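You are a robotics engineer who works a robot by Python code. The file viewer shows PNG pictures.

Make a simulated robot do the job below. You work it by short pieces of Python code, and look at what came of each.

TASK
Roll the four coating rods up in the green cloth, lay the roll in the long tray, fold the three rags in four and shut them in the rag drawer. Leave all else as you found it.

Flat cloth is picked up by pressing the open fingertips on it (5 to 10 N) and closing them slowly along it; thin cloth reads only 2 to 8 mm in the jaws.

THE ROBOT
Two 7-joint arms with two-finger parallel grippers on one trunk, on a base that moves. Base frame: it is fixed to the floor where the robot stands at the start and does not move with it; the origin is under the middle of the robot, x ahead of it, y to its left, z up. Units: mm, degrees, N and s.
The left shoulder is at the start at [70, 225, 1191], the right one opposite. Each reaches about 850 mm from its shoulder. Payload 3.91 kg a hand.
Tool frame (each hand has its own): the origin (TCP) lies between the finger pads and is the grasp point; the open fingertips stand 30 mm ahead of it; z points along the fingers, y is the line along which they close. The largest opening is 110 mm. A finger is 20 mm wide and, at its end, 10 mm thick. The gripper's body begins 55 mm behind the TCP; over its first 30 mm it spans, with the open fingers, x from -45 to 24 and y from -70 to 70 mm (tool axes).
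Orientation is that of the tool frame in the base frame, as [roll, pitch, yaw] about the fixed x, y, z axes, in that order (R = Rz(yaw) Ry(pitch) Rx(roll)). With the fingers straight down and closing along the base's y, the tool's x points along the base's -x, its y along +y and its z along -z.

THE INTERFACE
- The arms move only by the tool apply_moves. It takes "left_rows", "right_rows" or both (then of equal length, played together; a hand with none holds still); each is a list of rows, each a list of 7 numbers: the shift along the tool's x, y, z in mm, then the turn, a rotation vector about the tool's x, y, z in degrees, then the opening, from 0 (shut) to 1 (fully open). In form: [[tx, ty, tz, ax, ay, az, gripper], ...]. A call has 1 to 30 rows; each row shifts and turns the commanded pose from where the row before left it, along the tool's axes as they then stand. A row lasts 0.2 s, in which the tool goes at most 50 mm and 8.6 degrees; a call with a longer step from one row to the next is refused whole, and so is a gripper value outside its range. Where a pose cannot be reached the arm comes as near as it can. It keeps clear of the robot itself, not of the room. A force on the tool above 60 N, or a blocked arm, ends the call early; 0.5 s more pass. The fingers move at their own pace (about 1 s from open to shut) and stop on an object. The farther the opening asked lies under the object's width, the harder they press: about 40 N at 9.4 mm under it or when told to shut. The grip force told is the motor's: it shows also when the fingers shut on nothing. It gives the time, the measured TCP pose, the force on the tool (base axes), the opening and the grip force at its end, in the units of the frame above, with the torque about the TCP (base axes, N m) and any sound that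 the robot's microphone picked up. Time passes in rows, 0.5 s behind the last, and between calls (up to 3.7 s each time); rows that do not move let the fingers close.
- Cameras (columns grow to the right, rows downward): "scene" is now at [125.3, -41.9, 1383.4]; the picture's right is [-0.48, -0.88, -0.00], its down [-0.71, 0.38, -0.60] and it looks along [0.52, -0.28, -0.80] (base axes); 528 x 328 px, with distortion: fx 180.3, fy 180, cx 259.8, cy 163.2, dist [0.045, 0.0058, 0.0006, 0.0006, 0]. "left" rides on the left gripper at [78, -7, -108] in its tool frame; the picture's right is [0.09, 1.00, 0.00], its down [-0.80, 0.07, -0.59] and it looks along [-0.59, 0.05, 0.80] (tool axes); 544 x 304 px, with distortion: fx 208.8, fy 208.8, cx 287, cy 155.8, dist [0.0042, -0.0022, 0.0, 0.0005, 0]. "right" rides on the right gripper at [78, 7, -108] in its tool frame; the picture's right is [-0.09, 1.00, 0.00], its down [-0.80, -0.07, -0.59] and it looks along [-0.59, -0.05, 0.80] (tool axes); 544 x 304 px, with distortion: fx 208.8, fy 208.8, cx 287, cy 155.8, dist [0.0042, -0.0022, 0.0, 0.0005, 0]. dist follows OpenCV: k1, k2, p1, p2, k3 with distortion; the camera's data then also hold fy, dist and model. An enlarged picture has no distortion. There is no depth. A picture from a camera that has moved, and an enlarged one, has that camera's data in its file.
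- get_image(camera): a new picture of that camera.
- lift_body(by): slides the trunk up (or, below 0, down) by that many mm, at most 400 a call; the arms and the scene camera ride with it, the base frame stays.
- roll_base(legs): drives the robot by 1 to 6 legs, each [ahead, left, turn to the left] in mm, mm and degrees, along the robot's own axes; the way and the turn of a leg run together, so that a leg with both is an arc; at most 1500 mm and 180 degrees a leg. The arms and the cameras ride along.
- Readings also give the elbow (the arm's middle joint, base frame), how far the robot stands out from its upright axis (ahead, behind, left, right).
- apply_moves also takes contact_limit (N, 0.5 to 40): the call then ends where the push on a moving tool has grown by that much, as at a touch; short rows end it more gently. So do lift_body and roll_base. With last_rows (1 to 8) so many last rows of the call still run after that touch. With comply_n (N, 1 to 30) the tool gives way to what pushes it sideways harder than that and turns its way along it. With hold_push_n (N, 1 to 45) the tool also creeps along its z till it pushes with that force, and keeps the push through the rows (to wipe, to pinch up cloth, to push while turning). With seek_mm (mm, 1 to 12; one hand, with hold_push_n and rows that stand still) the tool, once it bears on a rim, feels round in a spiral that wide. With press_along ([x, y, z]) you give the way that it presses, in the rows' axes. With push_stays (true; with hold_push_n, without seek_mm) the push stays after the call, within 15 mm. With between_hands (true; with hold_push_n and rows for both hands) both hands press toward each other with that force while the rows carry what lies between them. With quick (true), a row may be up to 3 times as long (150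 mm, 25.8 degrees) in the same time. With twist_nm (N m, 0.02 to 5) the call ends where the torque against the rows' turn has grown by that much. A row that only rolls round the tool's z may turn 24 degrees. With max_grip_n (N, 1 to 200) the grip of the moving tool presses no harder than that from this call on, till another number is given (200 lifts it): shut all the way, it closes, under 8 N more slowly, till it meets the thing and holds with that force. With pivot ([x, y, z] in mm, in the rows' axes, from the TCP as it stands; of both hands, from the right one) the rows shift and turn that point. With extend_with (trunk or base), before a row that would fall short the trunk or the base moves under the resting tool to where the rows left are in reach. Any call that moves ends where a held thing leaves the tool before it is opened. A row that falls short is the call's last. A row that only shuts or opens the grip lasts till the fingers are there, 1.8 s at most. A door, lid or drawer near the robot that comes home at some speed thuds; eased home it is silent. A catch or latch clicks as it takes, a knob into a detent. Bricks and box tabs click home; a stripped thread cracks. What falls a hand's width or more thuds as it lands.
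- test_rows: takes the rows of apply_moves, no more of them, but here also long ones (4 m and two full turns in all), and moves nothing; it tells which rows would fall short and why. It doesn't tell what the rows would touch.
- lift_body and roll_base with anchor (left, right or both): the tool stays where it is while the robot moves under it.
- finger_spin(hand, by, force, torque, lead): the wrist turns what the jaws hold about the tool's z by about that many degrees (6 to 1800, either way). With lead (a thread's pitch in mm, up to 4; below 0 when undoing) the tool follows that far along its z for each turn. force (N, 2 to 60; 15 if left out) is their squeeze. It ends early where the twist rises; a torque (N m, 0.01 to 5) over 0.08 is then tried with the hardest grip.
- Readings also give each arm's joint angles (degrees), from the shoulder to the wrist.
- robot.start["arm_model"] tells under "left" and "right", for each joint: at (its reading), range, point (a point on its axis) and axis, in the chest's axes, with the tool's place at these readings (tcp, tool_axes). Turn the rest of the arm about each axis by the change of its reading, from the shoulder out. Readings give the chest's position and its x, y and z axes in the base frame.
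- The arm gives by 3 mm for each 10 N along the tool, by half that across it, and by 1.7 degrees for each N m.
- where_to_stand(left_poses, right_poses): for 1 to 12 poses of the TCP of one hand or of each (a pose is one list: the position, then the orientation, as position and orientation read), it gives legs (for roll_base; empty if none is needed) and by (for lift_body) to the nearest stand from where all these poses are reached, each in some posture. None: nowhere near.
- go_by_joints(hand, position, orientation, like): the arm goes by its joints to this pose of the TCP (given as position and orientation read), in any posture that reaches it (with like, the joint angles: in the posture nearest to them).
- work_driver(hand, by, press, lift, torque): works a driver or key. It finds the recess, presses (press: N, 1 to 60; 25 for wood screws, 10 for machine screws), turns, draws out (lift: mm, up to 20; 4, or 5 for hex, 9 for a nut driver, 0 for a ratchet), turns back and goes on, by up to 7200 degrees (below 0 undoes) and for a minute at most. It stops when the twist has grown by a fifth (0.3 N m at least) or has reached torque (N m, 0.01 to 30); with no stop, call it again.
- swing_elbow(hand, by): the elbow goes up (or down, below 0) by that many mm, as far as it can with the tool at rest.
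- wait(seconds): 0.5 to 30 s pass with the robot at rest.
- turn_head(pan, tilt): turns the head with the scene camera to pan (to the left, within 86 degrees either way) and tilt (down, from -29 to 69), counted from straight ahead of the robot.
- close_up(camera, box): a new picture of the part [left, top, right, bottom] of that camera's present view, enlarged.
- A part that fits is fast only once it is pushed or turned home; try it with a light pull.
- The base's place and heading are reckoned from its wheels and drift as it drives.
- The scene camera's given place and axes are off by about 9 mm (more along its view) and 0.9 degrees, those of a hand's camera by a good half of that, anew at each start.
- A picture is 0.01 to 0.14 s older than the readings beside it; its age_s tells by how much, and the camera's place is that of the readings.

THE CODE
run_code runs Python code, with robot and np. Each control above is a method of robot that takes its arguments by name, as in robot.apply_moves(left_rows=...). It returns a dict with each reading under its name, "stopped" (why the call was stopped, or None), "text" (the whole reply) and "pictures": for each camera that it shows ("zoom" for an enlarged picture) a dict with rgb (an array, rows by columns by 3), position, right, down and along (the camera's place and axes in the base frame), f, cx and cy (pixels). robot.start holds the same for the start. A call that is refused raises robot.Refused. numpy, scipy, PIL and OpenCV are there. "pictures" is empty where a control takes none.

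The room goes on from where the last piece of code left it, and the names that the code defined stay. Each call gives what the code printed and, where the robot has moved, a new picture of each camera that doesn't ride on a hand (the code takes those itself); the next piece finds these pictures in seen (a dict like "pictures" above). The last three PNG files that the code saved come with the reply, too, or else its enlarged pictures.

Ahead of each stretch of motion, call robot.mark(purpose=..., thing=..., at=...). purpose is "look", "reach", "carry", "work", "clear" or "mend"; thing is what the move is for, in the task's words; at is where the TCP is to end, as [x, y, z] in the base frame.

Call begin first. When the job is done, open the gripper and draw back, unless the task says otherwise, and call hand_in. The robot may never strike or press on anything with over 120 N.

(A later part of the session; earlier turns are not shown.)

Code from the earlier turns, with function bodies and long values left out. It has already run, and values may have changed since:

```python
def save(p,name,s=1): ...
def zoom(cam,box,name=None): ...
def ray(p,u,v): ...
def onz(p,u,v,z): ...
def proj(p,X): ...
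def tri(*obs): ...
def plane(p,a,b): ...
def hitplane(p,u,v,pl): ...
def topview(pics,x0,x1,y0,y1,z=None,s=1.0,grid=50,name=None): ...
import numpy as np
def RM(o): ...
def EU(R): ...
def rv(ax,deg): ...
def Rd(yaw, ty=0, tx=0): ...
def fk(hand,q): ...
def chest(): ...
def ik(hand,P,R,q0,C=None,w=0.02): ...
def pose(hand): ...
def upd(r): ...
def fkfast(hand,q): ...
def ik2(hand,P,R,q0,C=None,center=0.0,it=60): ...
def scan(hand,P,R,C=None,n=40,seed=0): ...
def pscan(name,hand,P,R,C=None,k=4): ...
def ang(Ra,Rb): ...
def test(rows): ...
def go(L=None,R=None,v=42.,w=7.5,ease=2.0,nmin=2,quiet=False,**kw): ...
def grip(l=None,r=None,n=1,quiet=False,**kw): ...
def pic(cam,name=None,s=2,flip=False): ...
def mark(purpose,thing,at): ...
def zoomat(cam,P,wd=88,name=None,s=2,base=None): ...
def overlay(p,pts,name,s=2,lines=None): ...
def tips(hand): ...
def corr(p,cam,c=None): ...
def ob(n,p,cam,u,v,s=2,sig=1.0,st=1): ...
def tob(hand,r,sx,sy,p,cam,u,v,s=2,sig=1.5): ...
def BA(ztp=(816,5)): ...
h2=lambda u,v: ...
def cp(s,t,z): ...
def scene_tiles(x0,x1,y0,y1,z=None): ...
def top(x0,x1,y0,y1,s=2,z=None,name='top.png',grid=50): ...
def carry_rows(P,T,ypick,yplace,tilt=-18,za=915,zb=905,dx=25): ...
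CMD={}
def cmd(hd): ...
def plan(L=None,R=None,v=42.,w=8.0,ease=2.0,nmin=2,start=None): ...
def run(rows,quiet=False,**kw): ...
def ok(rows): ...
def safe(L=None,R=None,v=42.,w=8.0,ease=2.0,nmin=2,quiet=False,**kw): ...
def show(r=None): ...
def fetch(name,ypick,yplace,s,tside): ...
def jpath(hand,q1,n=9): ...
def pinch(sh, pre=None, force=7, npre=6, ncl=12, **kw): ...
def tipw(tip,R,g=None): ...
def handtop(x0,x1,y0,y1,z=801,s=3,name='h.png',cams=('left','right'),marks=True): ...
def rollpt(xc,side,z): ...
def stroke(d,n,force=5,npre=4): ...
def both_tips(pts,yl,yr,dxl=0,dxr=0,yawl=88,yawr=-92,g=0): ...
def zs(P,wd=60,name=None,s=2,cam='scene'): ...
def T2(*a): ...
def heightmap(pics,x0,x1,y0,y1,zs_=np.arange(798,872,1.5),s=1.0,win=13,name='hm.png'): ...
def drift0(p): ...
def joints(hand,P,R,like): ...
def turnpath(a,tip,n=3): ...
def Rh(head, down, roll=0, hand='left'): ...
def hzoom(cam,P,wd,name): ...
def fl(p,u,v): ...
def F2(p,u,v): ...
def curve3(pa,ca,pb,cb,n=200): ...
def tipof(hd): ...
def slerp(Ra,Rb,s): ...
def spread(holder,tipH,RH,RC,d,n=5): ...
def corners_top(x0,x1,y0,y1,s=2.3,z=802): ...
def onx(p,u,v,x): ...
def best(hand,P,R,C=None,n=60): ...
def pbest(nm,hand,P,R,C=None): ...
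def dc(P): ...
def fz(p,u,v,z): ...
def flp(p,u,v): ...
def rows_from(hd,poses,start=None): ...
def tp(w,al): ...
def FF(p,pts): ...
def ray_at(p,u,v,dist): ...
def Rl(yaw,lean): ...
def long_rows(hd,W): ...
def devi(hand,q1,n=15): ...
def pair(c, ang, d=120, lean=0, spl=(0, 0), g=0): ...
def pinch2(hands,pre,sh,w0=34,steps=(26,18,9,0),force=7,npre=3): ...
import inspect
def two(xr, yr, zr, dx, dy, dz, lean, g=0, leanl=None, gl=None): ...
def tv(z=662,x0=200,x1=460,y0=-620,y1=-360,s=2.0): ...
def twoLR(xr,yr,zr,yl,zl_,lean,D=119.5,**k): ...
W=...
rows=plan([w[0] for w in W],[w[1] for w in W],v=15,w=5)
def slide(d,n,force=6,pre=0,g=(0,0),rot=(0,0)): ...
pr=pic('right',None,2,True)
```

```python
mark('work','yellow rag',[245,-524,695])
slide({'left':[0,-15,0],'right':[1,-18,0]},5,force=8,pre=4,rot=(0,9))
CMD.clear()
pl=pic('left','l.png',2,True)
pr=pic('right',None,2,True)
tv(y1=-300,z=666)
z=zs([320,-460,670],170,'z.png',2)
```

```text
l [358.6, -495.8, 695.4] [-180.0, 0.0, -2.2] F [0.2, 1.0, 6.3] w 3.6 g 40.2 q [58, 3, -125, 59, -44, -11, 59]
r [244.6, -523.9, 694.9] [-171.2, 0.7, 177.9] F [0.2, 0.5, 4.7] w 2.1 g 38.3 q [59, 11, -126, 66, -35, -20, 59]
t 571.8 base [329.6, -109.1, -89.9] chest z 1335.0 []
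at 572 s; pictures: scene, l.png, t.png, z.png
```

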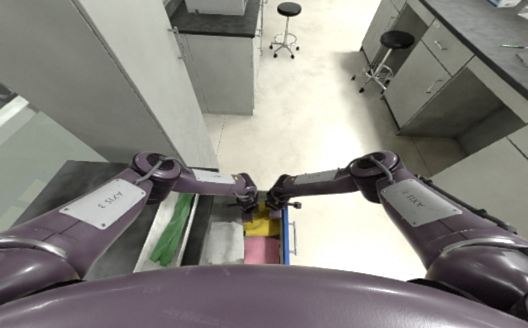

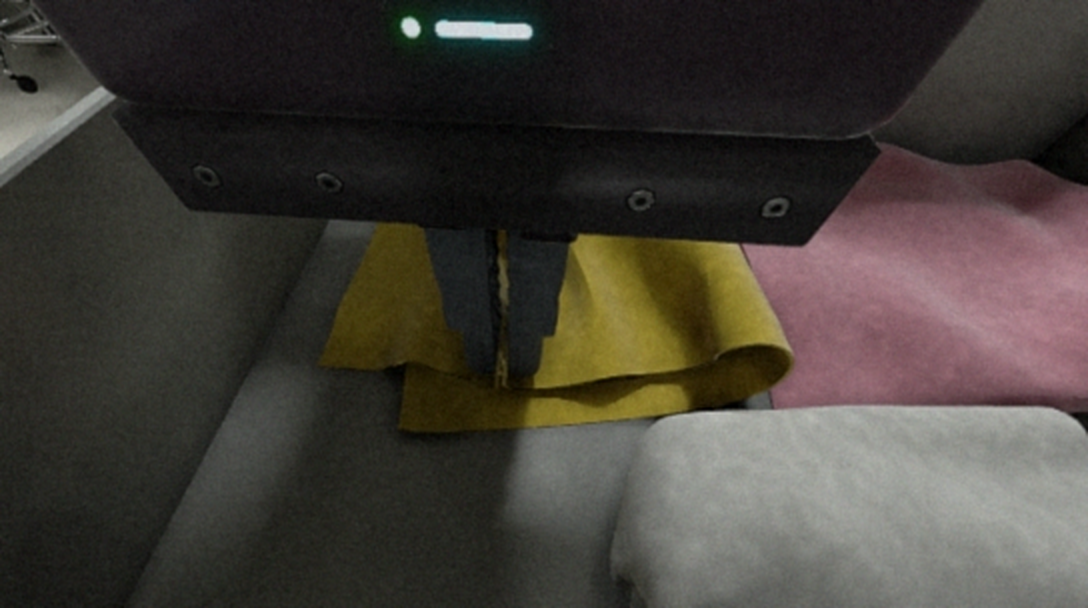

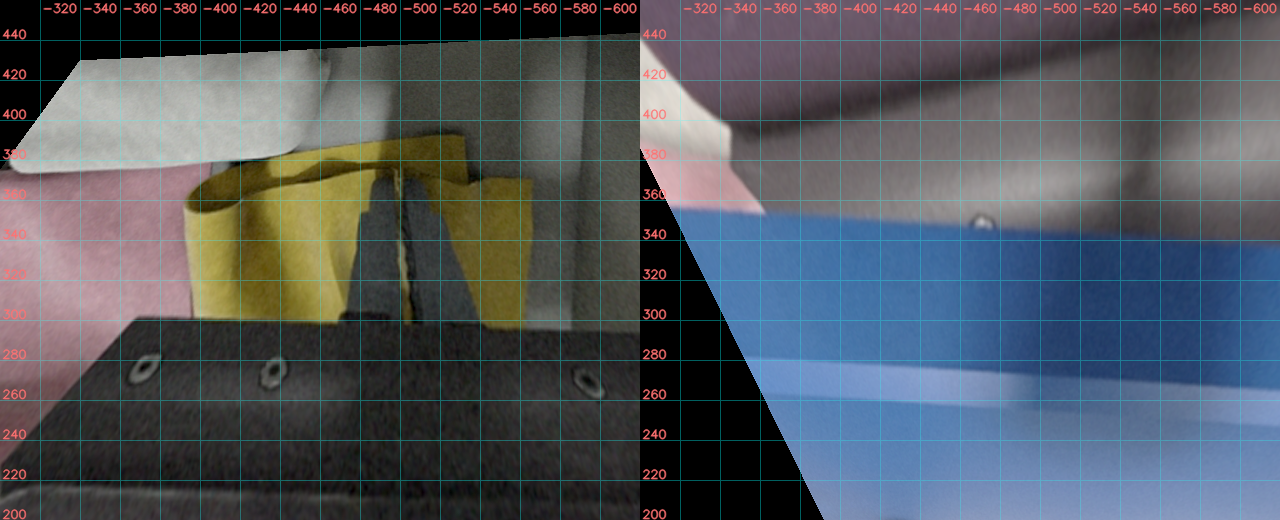

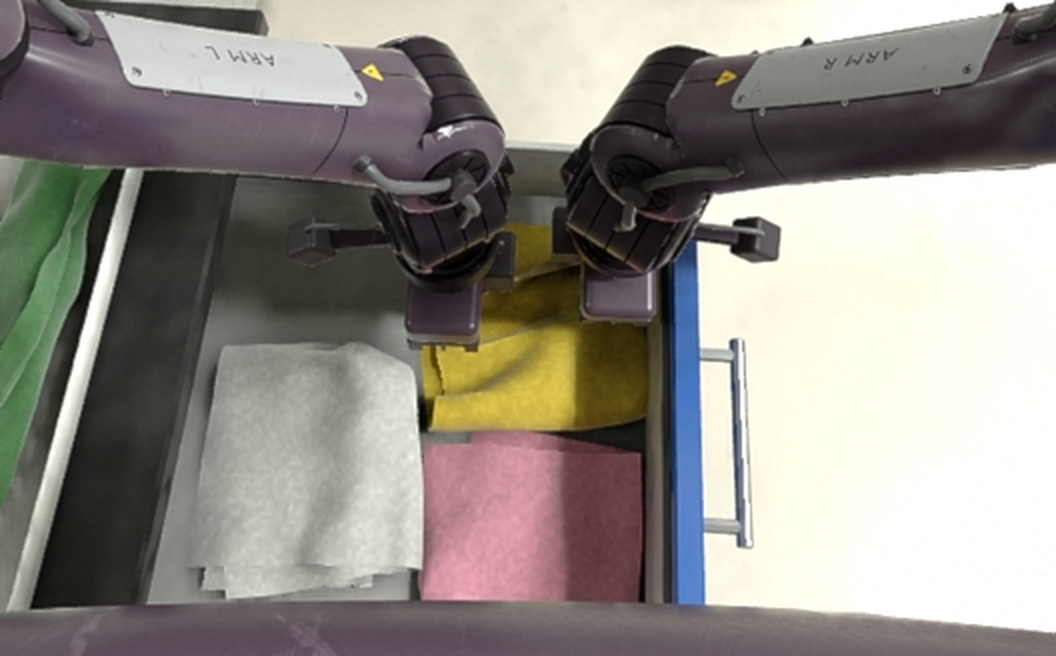

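```python
mark('clear','yellow rag',[245,-524,705])
Pl,Rl_=pose('left');Pr,Rr_=pose('right')
Lw=[(Pl+[0,-1,1.5],Rl_,6),(Pl+[0,-5,2.5],Rl_,22),(Pl+[0,-10,2.5],Rl_,40),(Pl+[0,-13,2.5],Rl_,54),(Pl+[0,-13,2.5],Rl_,54)]
Rw=[(Pr+[0,0,2],Rr_,5),(Pr+[0,0,5],Rr_,20),(Pr+[0,0,8],Rr_,36),(Pr+[0,0,11],Rr_,44),(Pr+[0,0,12],Rr_,44)]
run({'left_rows':rows_from('left',Lw),'right_rows':rows_from('right',Rw)})
pl=pic('left','l.png',2,True)
g0=hzoom('left',tipof('left')+[5,-5,-5],130,'g0.png')
z=zs([320,-490,670],130,'z.png',2)
```

```text
l [359.6, -509.2, 695.6] [-179.7, 0.0, -2.2] F [0.6, 0.5, 1.5] w 54.3 g 0.0 q [58, 2, -124, 56, -44, -9, 58]
r [244.2, -524.7, 703.9] [-171.3, 0.3, 177.9] F [0.5, -1.5, -2.8] w 44.1 g 0.1 q [60, 12, -125, 68, -37, -21, 60]
t 573.0 base [329.6, -109.2, -89.9] chest z 1334.9 []
at 573 s; pictures: scene, l.png, g0.png, z.png
```

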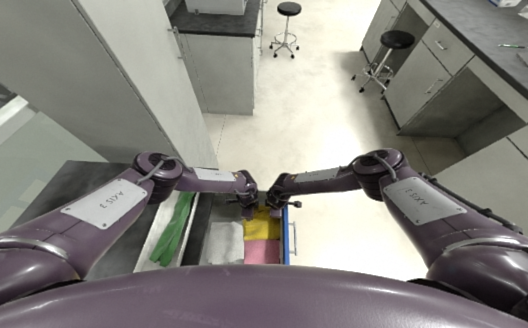

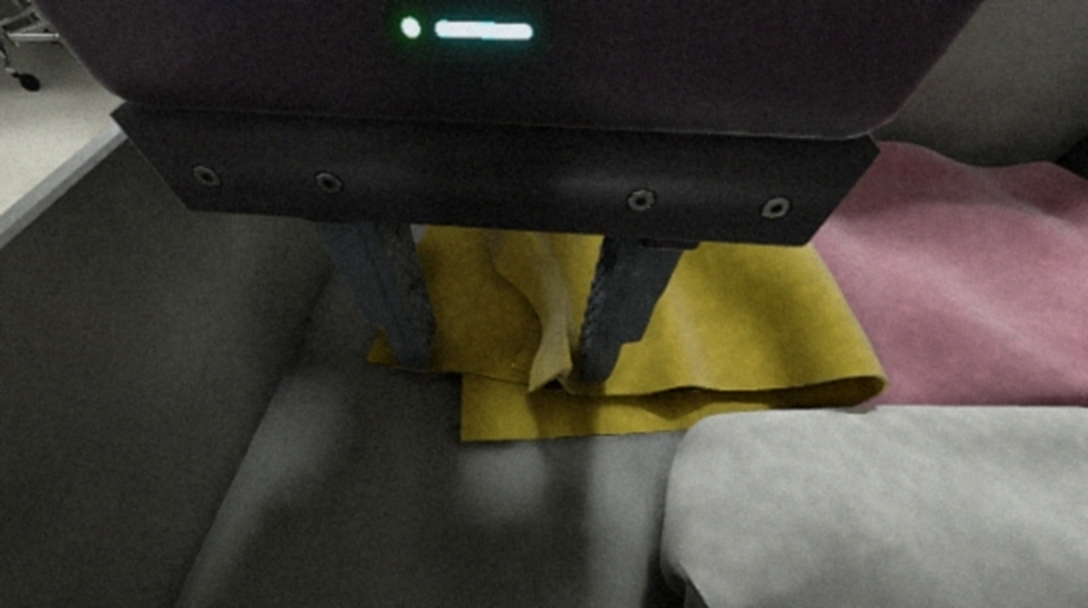

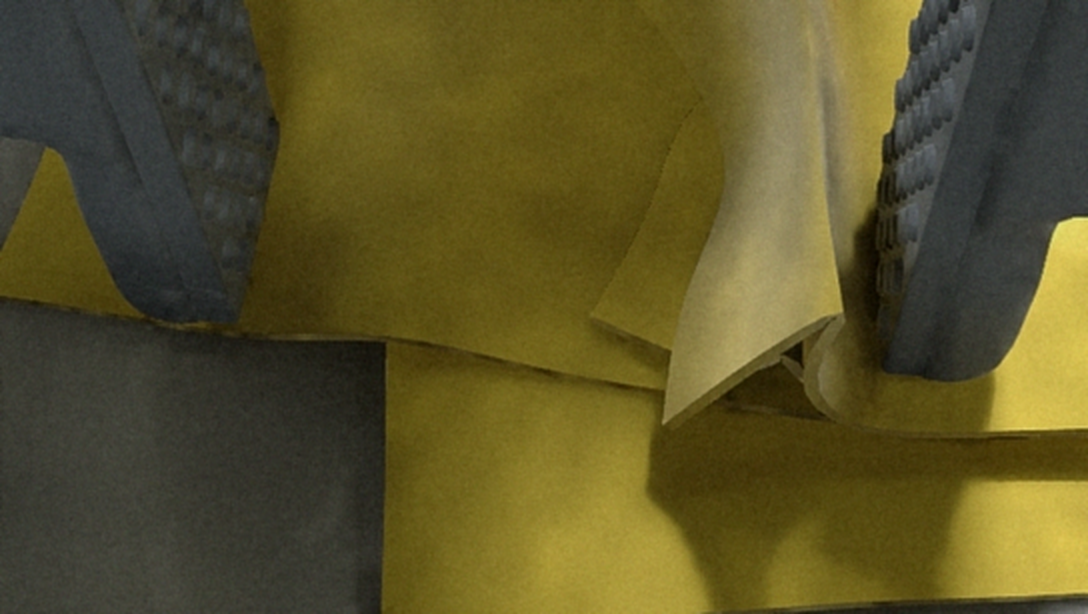

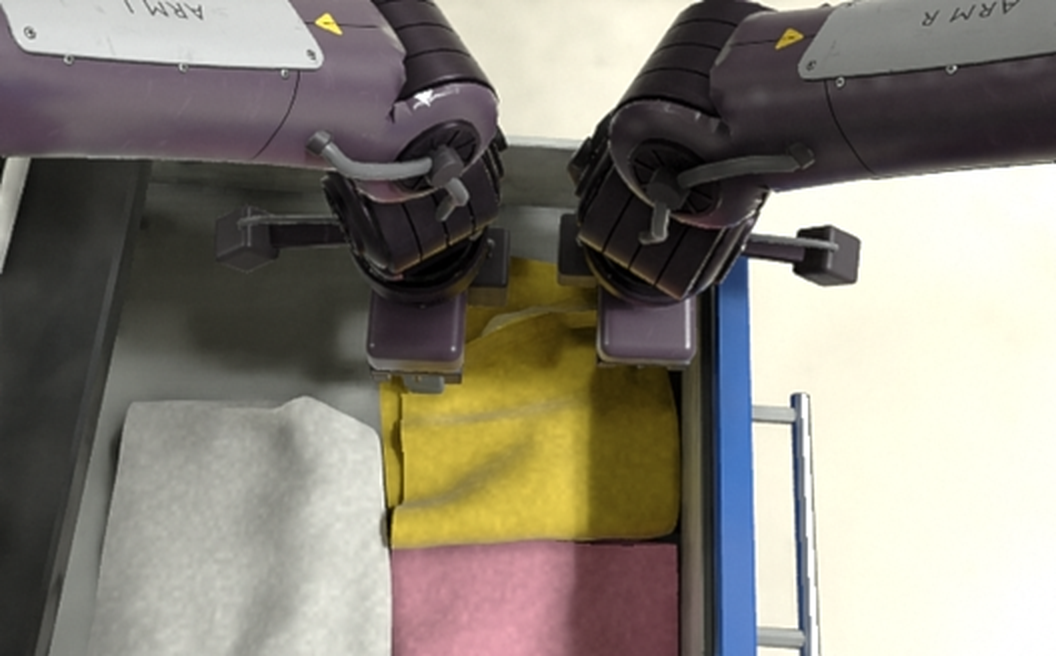

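```python
def lfing(x,y,z,lean,g):
    # pose of the left hand whose +y finger has its inner tip edge at (x,y,z)
    a=np.radians(-2.3);u=np.array([np.cos(a),np.sin(a),0]);R=rv(u,-lean)@Rd(-2.3)
    ax=R[:,1]*np.sign(R[1,1])
    return tipw(np.array([x,y,z])-ax*g/2,R,g)
mark('work','yellow rag',lfing(360,-521,670,10,40)[0])
Pr,Rr_=pose('right')
Lw=[lfing(360,-485,668.5,3,52),lfing(360,-497,669.5,6,48),lfing(360,-510,670,9,44),lfing(360,-521,670,10,40)]
Rw=[(Pr+[1,1,12],Rr_,44),(Pr+[4,4,40],Rr_,44),(Pr+[8,10,75],Rr_,44),(Pr+[10,14,100],Rr_,44)]
print([w[0].round(1) for w in Lw])
safe(Lw,Rw,v=14,w=3)
pl=pic('left','l.png',2,True)
pr=pic('right','r.png',2,True)
g0=hzoom('left',tipof('left')+[5,10,-5],130,'g0.png')
```

```text
[array([ 359. , -509.4,  699.8]), array([ 359.2, -517.7,  701.8]), array([ 359.3, -527. ,  703.1]), array([ 359.4, -535.5,  703. ])]
l [360.7, -535.3, 702.1] [170.0, -0.1, -2.2] F [1.1, -0.3, 1.1] w 40.3 g 0.1 q [59, 4, -126, 60, -38, -20, 58]
r [254.5, -511.4, 802.3] [-171.3, 0.3, 177.9] F [0.0, -0.8, -2.3] w 44.1 g 0.0 q [70, 20, -120, 90, -50, -27, 70]
t 575.9 base [329.6, -109.2, -89.9] chest z 1336.0 []
at 576 s; pictures: scene, l.png, r.png, g0.png
```

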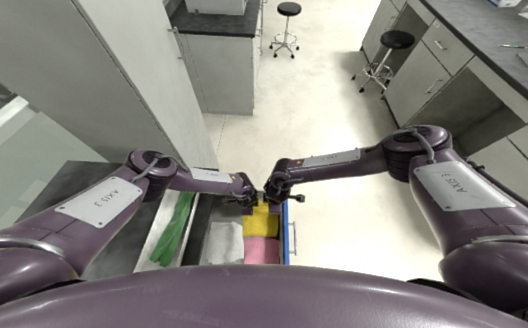

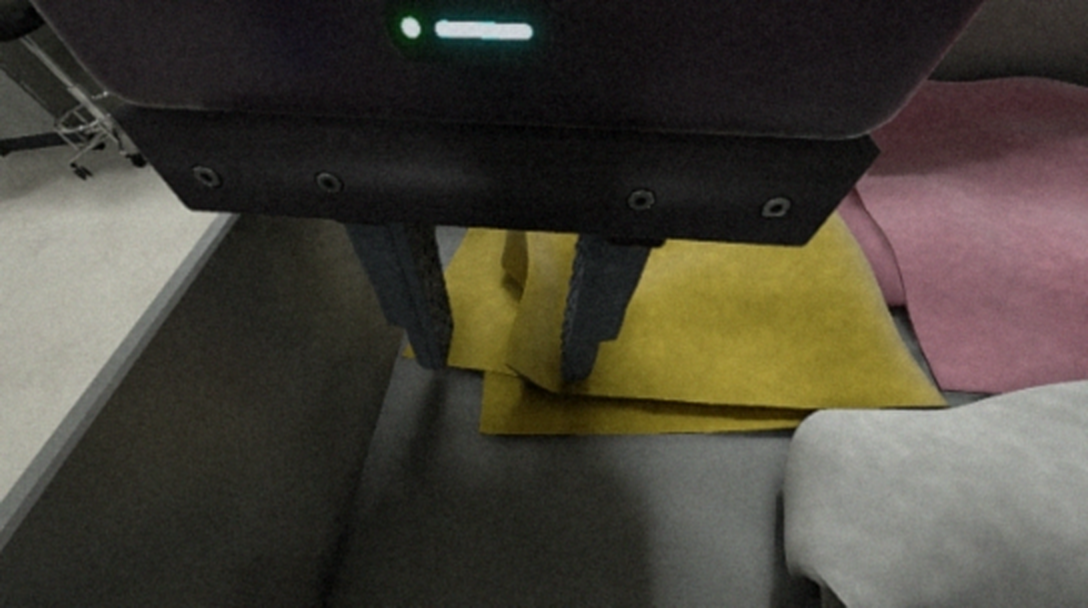

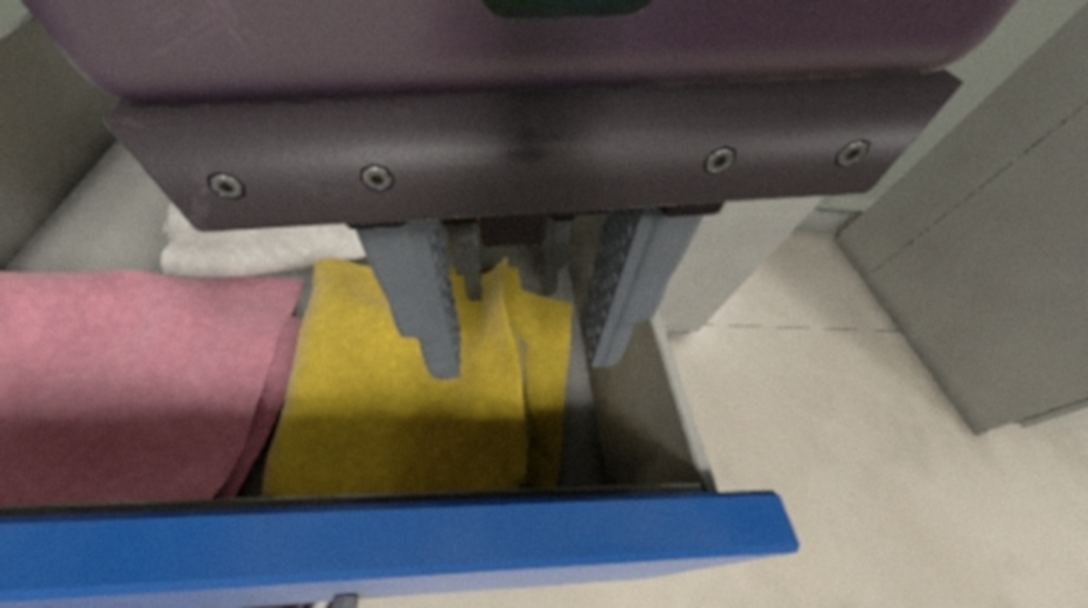

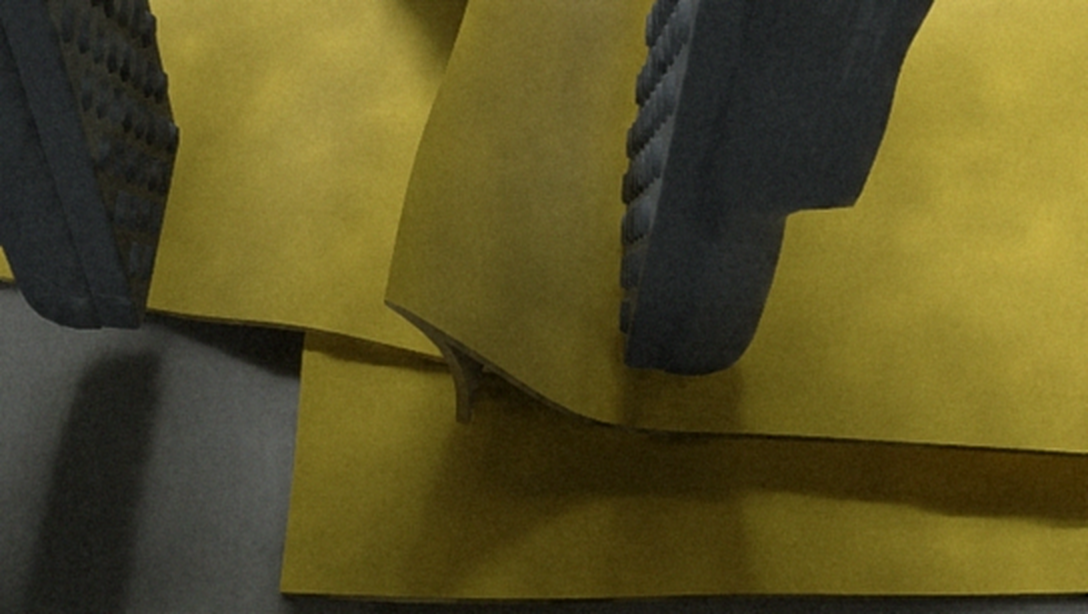

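```python
Pl,Rl_=pose('left');Pr,Rr_=pose('right')
e=two(262,-450,820,128,0,0,4,g=50)
mark('clear','yellow rag',e[0][0])
Lw=[(Pl+[0,4,25],Rl_,42),(Pl+[12,25,90],slerp(Rl_,e[0][1],.5),46),e[0]]
Rw=[(Pr+[0,8,6],Rr_,44),(Pr+[3,30,26],slerp(Rr_,e[1][1],.5),46),e[1]]
safe(Lw,Rw,v=32,w=5)
pl=pic('left','l.png',2,True)
pr=pic('right','r.png',2,True)
tv(z=666,y1=-200,x1=440,s=1.8)
```

```text
l [391.9, -453.1, 849.5] [175.9, 0.0, -2.4] F [1.1, 0.2, 0.6] w 50.4 g 0.0 q [74, 22, -118, 104, -59, -26, 76]
r [262.5, -448.1, 849.0] [-175.7, -0.1, 177.5] F [1.3, -1.0, -0.1] w 49.0 g 0.2 q [73, 22, -117, 104, -60, -27, 83]
t 578.1 base [329.6, -109.2, -89.9] chest z 1335.2 []
at 578 s; pictures: scene, l.png, r.png, t.png
```

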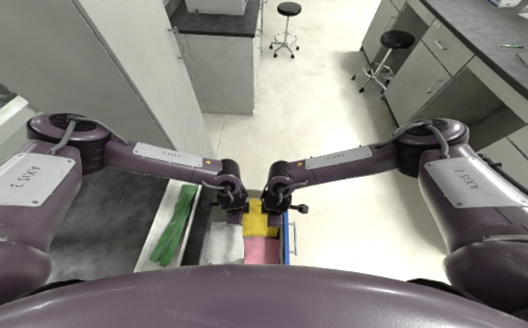

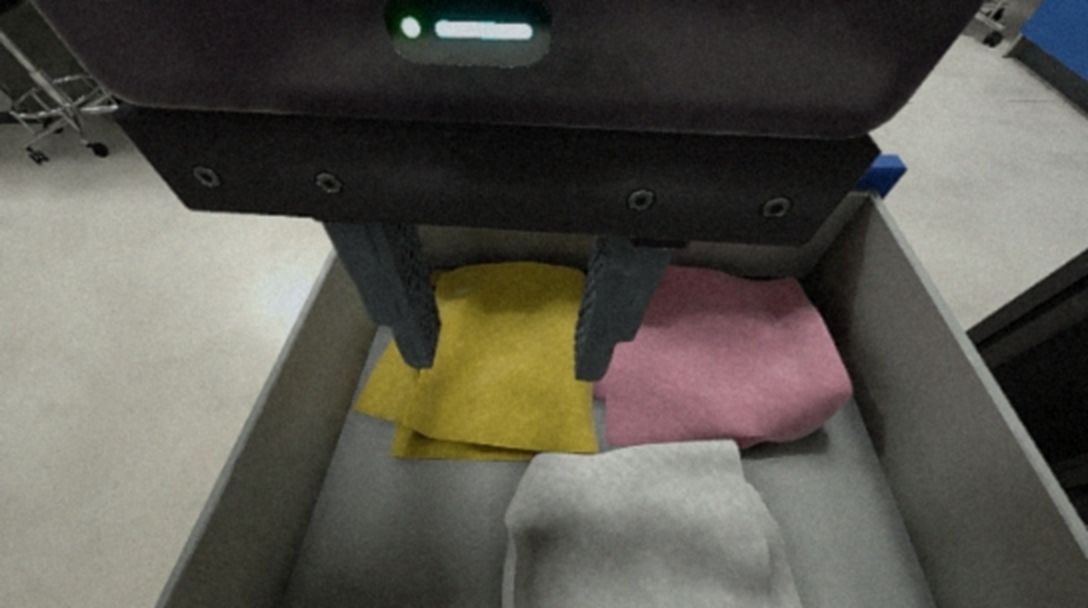

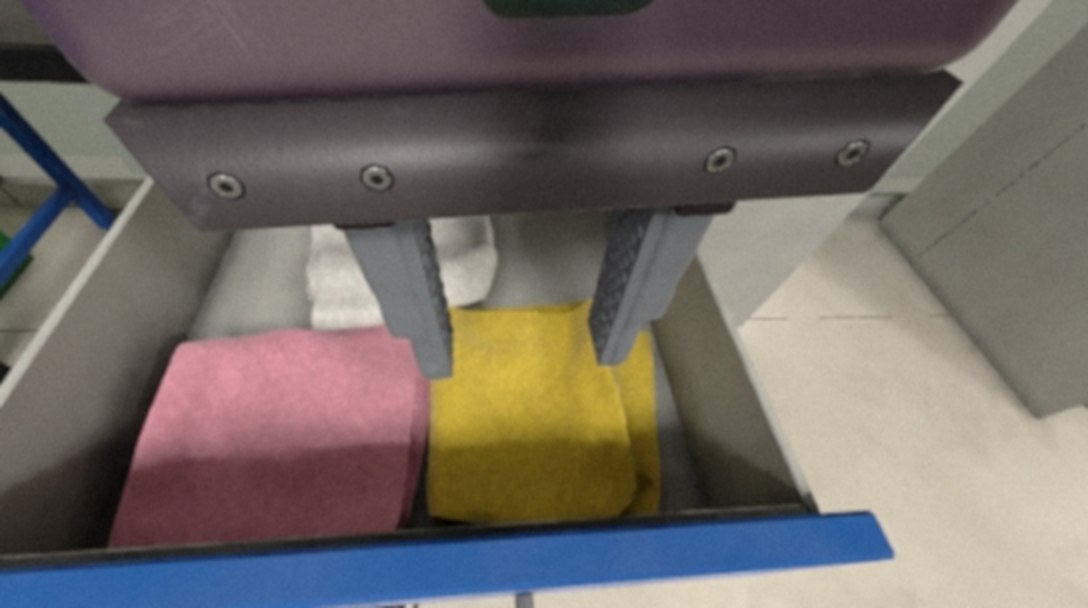

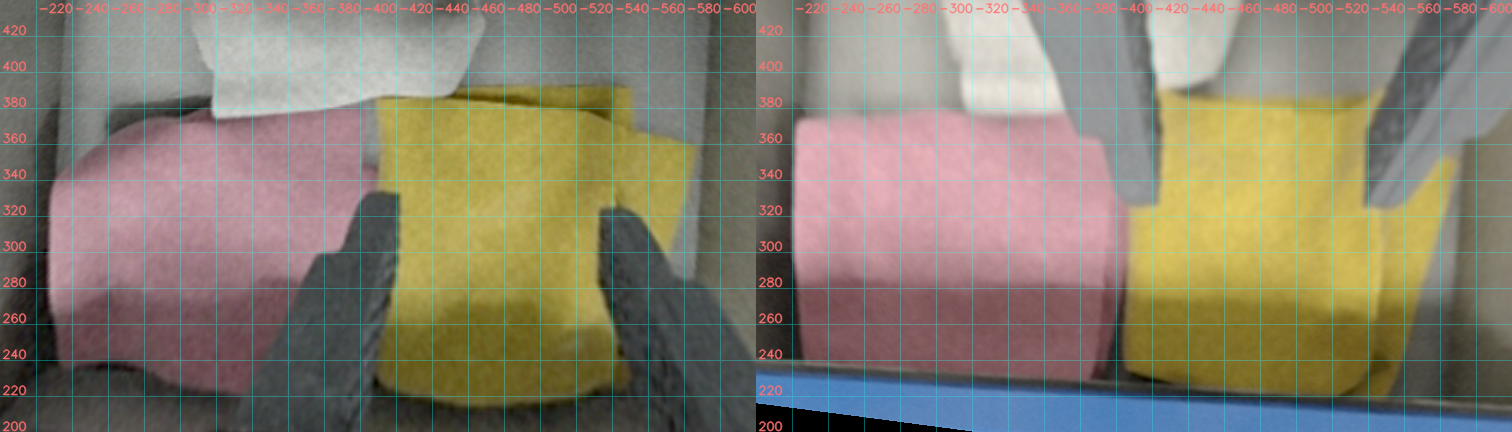

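```python
zl=hzoom('left',[320,-320,670],150,'zl.png');zr=hzoom('right',[310,-320,670],150,'zr.png')
z=zs([380,-430,670],200,'z.png',2)
```

```text
at 578 s; pictures: zl.png, zr.png, z.png
```

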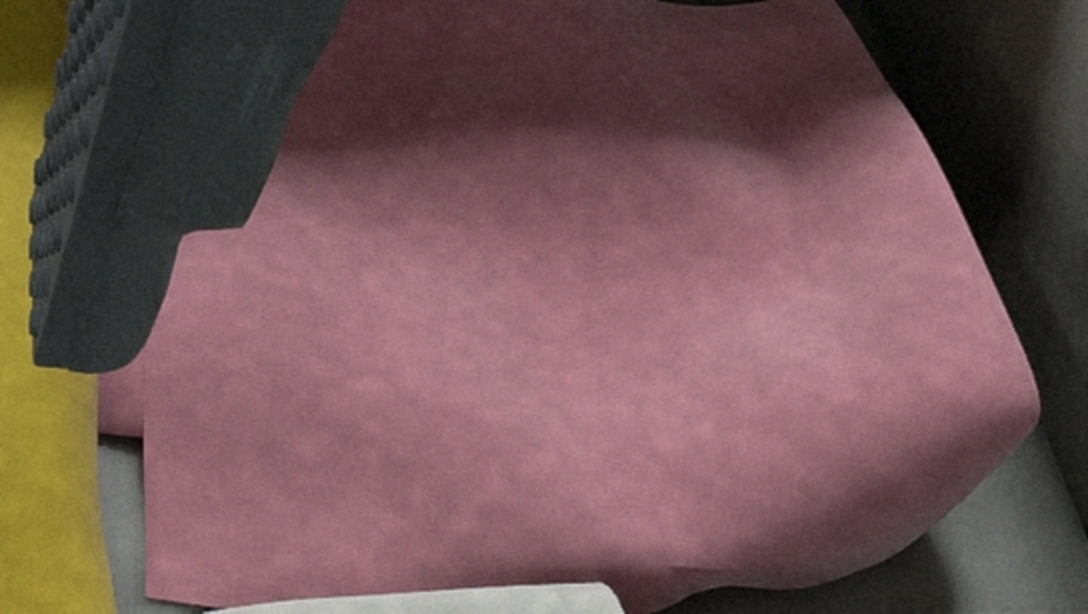

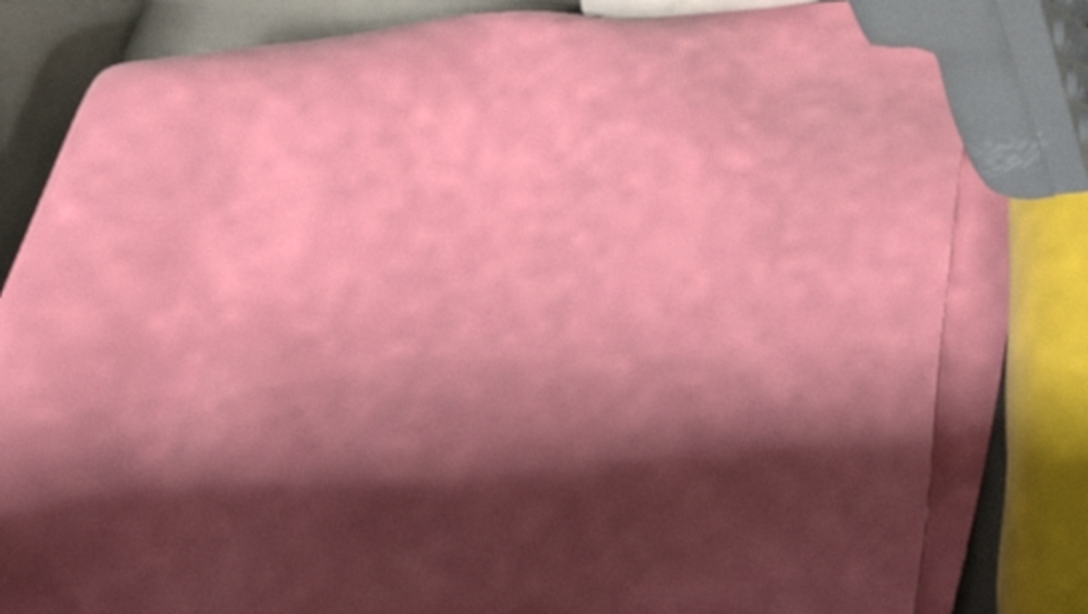

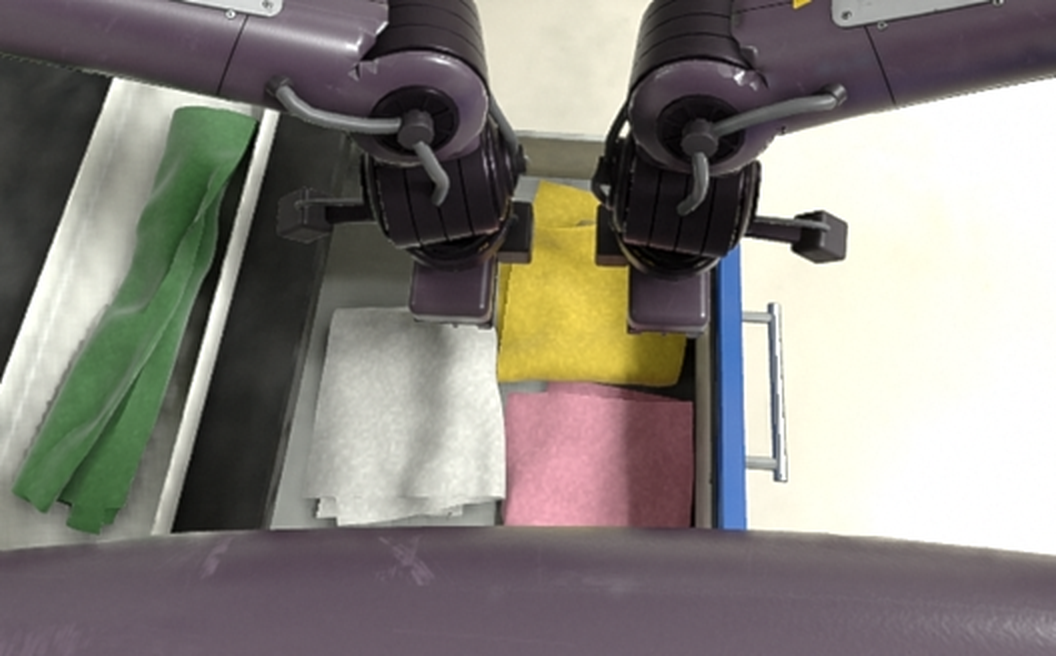

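```python
src=inspect.getsource(heightmap).replace('def heightmap','def heightmap2').replace('(H-800)/64','(H-660)/48').replace('H[i,j]-800','H[i,j]-660')
exec(src)
zl=hzoom('left',[320,-315,670],175,'zl.png');zr=hzoom('right',[310,-315,670],175,'zr.png')
H_,C_=heightmap2([zr,zl],215,400,-420,-210,zs_=np.arange(657,715,1.2),name='hm.png')
print('spine corner',T2(F2(pl,851,385),F2(pr,180,346)))
```

```text
spine corner (array([ 348.6, -250.2,  698.6]), [2.1, 2.1])
at 578 s; pictures: zl.png, zr.png, hm.png
```

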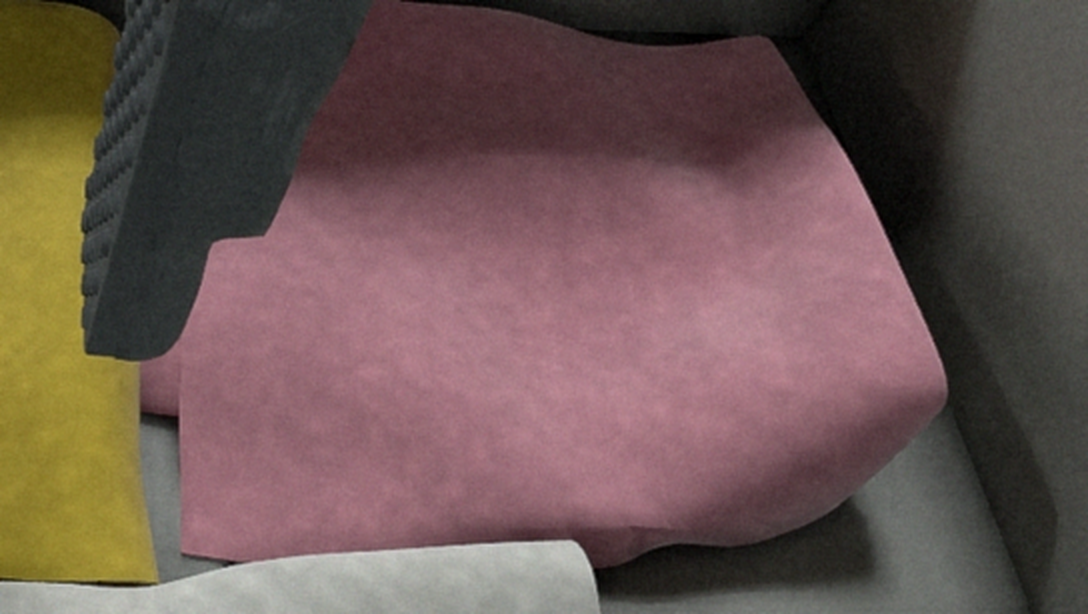

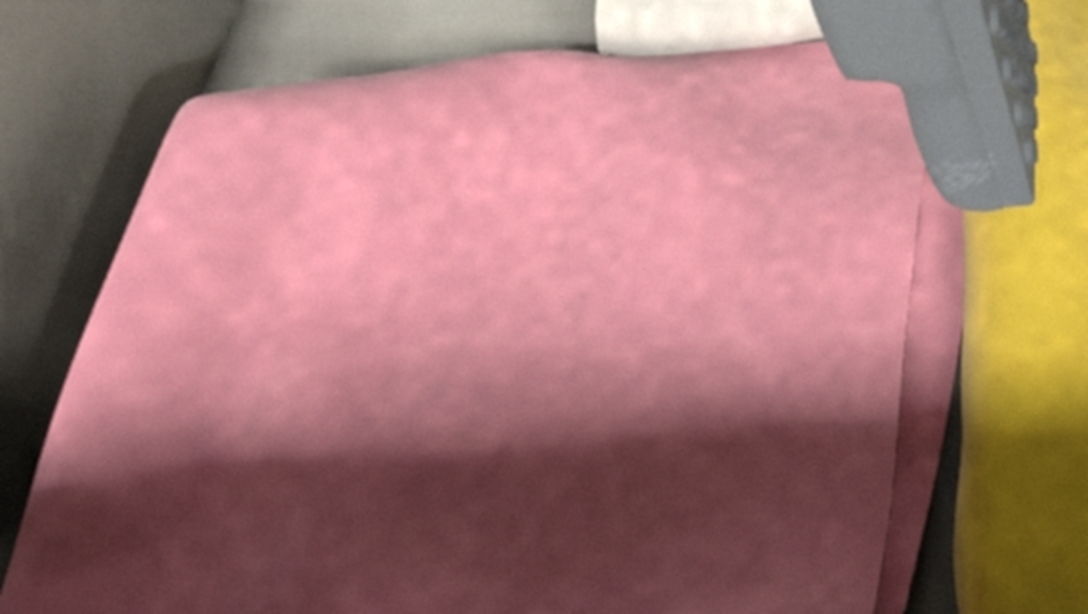

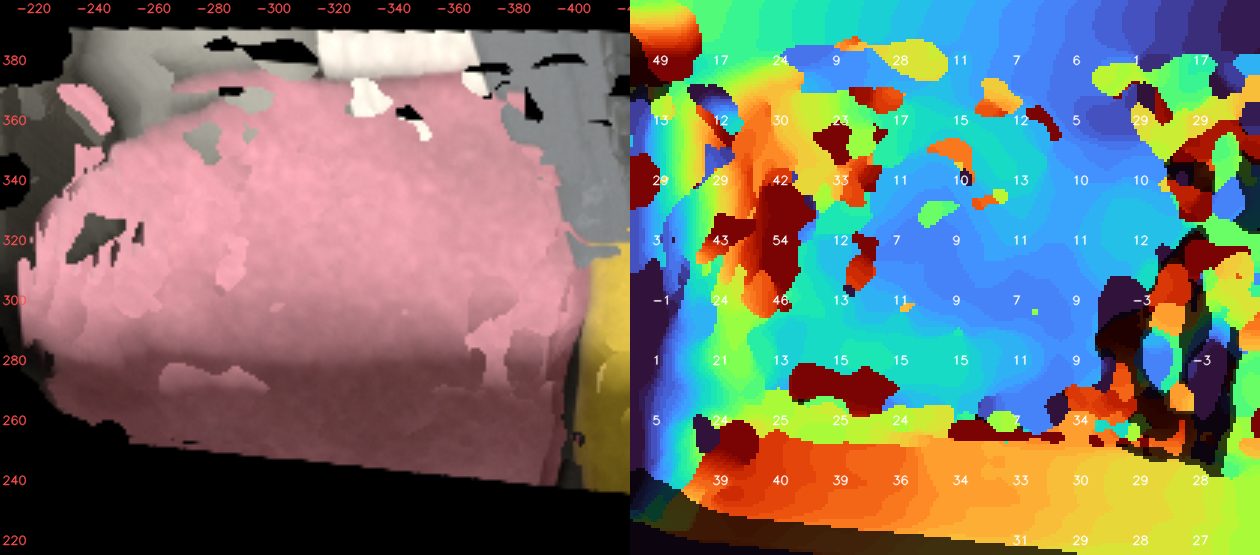

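```python
print('tail edge (right cam)',[fz(zr,*q,667).round() for q in [(918,200),(905,350),(893,500),(880,610)]],[fz(pr,*q,667).round() for q in [(402,480),(397,525)]])
print('tail far corner (left cam)',fz(zl,181,552,663).round(),fz(zl,180,400,668).round())
print('lower hem',[fz(zr,*q,663).round() for q in [(962,280),(945,420),(912,600)]])
print('crease edge (left cam)',[fz(zl,*q,668).round() for q in [(410,3),(520,15),(620,42),(765,38)]])
print('scene',[onz(z,*h2(*q),667).round() for q in [(693,401),(693,525),(510,395),(503,520)]])
W=[twoLR(251,-345,690,-363,690,0,D=111),twoLR(251,-330,800,-345,800,5,D=111),twoLR(255,-390,930,-400,930,15,D=111),twoLR(255,-290,880,-300,880,0,D=111),twoLR(258,-232,795,-240,795,-8,D=111),twoLR(254,-290,730,-300,730,-15,D=111),twoLR(251,-345,675,-363,675,0,D=111)]
for i in range(len(W)):
    rr=robot.test_rows(left_rows=rows_from('left',[w[0] for w in W[:i+1]]),right_rows=rows_from('right',[w[1] for w in W[:i+1]]))
    print(i,rr['text'][:400])
```

```text
tail edge (right cam) [array([ 330., -395.,  667.]), array([ 294., -392.,  667.]), array([ 263., -390.,  667.]), array([ 243., -388.,  667.])] [array([ 257., -389.,  667.]), array([ 231., -387.,  667.])]
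tail far corner (left cam) [ 377. -400.  663.] [ 343. -398.  668.]
lower hem [array([ 310., -404.,  663.]), array([ 279., -400.,  663.]), array([ 245., -394.,  663.])]
crease edge (left cam) [array([ 223., -323.,  668.]), array([ 228., -294.,  668.]), array([ 238., -270.,  668.]), array([ 237., -232.,  668.])]
scene [array([ 223., -392.,  667.]), array([ 229., -302.,  667.]), array([ 375., -397.,  667.]), array([ 376., -306.,  667.])]
0 every row is in reach
1 every row is in reach
2 right hand would fall short: row 3 (row 3: the arm would meet the other arm; short by 82.0 mm and 5.0 degrees; another posture of the arm reaches the last pose; with extend_with the robot looks for a place from which the rows are in reach)
3 left hand would fall short: row 4 (row 4: the arm would meet the other arm; short by 83.0 mm and 12.0 degrees; another posture of the arm reaches the last pose; with extend_with the robot looks for a place from which the rows are in reach)
right hand would fall short: row 3, 4 (row 3: the arm would meet the other arm; short by 82.0 mm and 5.0 degrees; another posture of the arm reaches the last po
4 left hand would fall short: row 4 (row 4: the arm would meet the other arm; short by 83.0 mm and 12.0 degrees; another posture of the arm reaches the last pose; with extend_with the robot looks for a place from which the rows are in reach)
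right hand would fall short: row 3, 4 (row 3: the arm would meet the other arm; short by 82.0 mm and 5.0 degrees; another posture of the arm reaches the last po
5 left hand would fall short: row 4 (row 4: the arm would meet the other arm; short by 83.0 mm and 12.0 degrees; another posture of the arm reaches the last pose; with extend_with the robot looks for a place from which the rows are in reach)
right hand would fall short: row 3, 4 (row 3: the arm would meet the other arm; short by 82.0 mm and 5.0 degrees; another posture of the arm reaches the last po
6 left hand would fall short: row 4 (row 4: the arm would meet the other arm; short by 83.0 mm and 12.0 degrees; another posture of the arm reaches the last pose; with extend_with the robot looks for a place from which the rows are in reach)
right hand would fall short: row 3, 4 (row 3: the arm would meet the other arm; short by 82.0 mm and 5.0 degrees; another posture of the arm reaches the last po
at 578 s; pictures: scene
```

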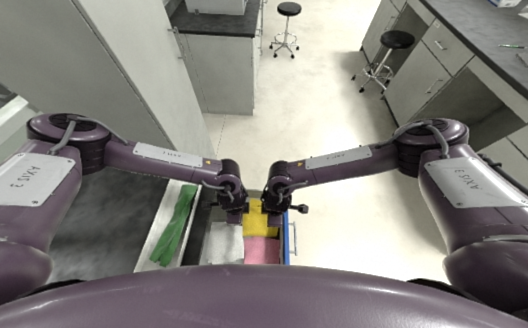

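```python
def tw(xr,yr,zr,yl,zl_,lean,D=111,spl=(0,0),g=(0,0),yawl=-2.3,leanl=None,xl=None):
    dyw=yl-yr;dz=zl_-zr;dxw=np.sqrt(D*D-dyw*dyw-dz*dz) if xl is None else xl-xr
    out=[]
    for ang,tip,s,gg,off,le in ((yawl,[xr+dxw,yl,zl_],spl[0],g[0],0,lean if leanl is None else leanl),(-2.3,[xr,yr,zr],-spl[1],g[1],180,lean)):
        u=np.array([np.cos(np.radians(ang)),np.sin(np.radians(ang)),0]);v=np.array([-u[1],u[0],0])
        out.append(tipw(tip,rv(u,-le)@rv(v,s)@Rd(ang+off),gg))
    return out
def chk(W):
    for i in range(len(W)):
        rr=robot.test_rows(left_rows=rows_from('left',[w[0] for w in W[:i+1]]),right_rows=rows_from('right',[w[1] for w in W[:i+1]]))
        print(i,rr['text'][:260])
        if 'short' in rr['text']: break
for sp in [(6,4),(10,6)]:
    W=[tw(251,-349,690,-365,690,0),tw(251,-330,800,-345,800,5,spl=sp),tw(255,-400,930,-410,930,10,spl=sp),tw(255,-290,880,-300,880,0,spl=sp),tw(258,-232,795,-240,795,-8,spl=sp),tw(254,-290,730,-300,730,-15,spl=(sp[0],0)),tw(251,-345,675,-363,675,0)]
    chk(W)
```

```text
0 every row is in reach
1 every row is in reach
2 every row is in reach
3 every row is in reach
4 every row is in reach
5 every row is in reach
6 every row is in reach
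0 every row is in reach
1 every row is in reach
2 every row is in reach
3 every row is in reach
4 every row is in reach
5 every row is in reach
6 every row is in reach
at 578 s; pictures: scene
```

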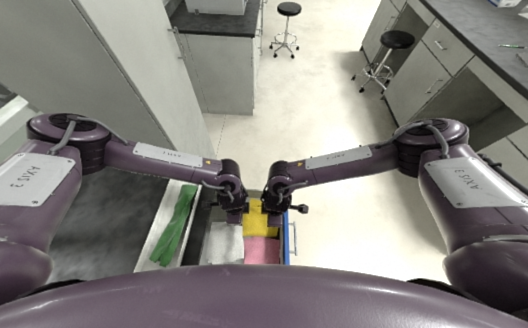

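```python
W=[tw(256,-380,765,-390,765,0,xl=375,g=(44,36),yawl=-4),tw(251,-348,694,-366,694,0,xl=365,g=(42,32),yawl=-5)]
mark('mend','pink rag',W[-1][1][0]-[0,0,28])
safe([w[0] for w in W],[w[1] for w in W],v=30,w=5)
pl=pic('left','l.png',2,True)
zl2=hzoom('left',[360,-360,668],120,'zl.png')
zr2=hzoom('right',[255,-350,668],120,'zr.png')
```

```text
l [365.9, -366.4, 722.9] [-179.8, -0.1, -4.9] F [1.1, -0.5, 1.8] w 43.3 g 0.1 q [57, 11, -127, 87, -45, -30, 69]
r [251.6, -347.8, 722.7] [-179.9, -0.5, 177.5] F [-0.6, -0.8, -0.4] w 33.2 g 0.1 q [54, 18, -125, 92, -44, -35, 72]
t 580.1 base [329.6, -109.2, -89.9] chest z 1335.1 []
at 580 s; pictures: scene, l.png, zl.png, zr.png
```

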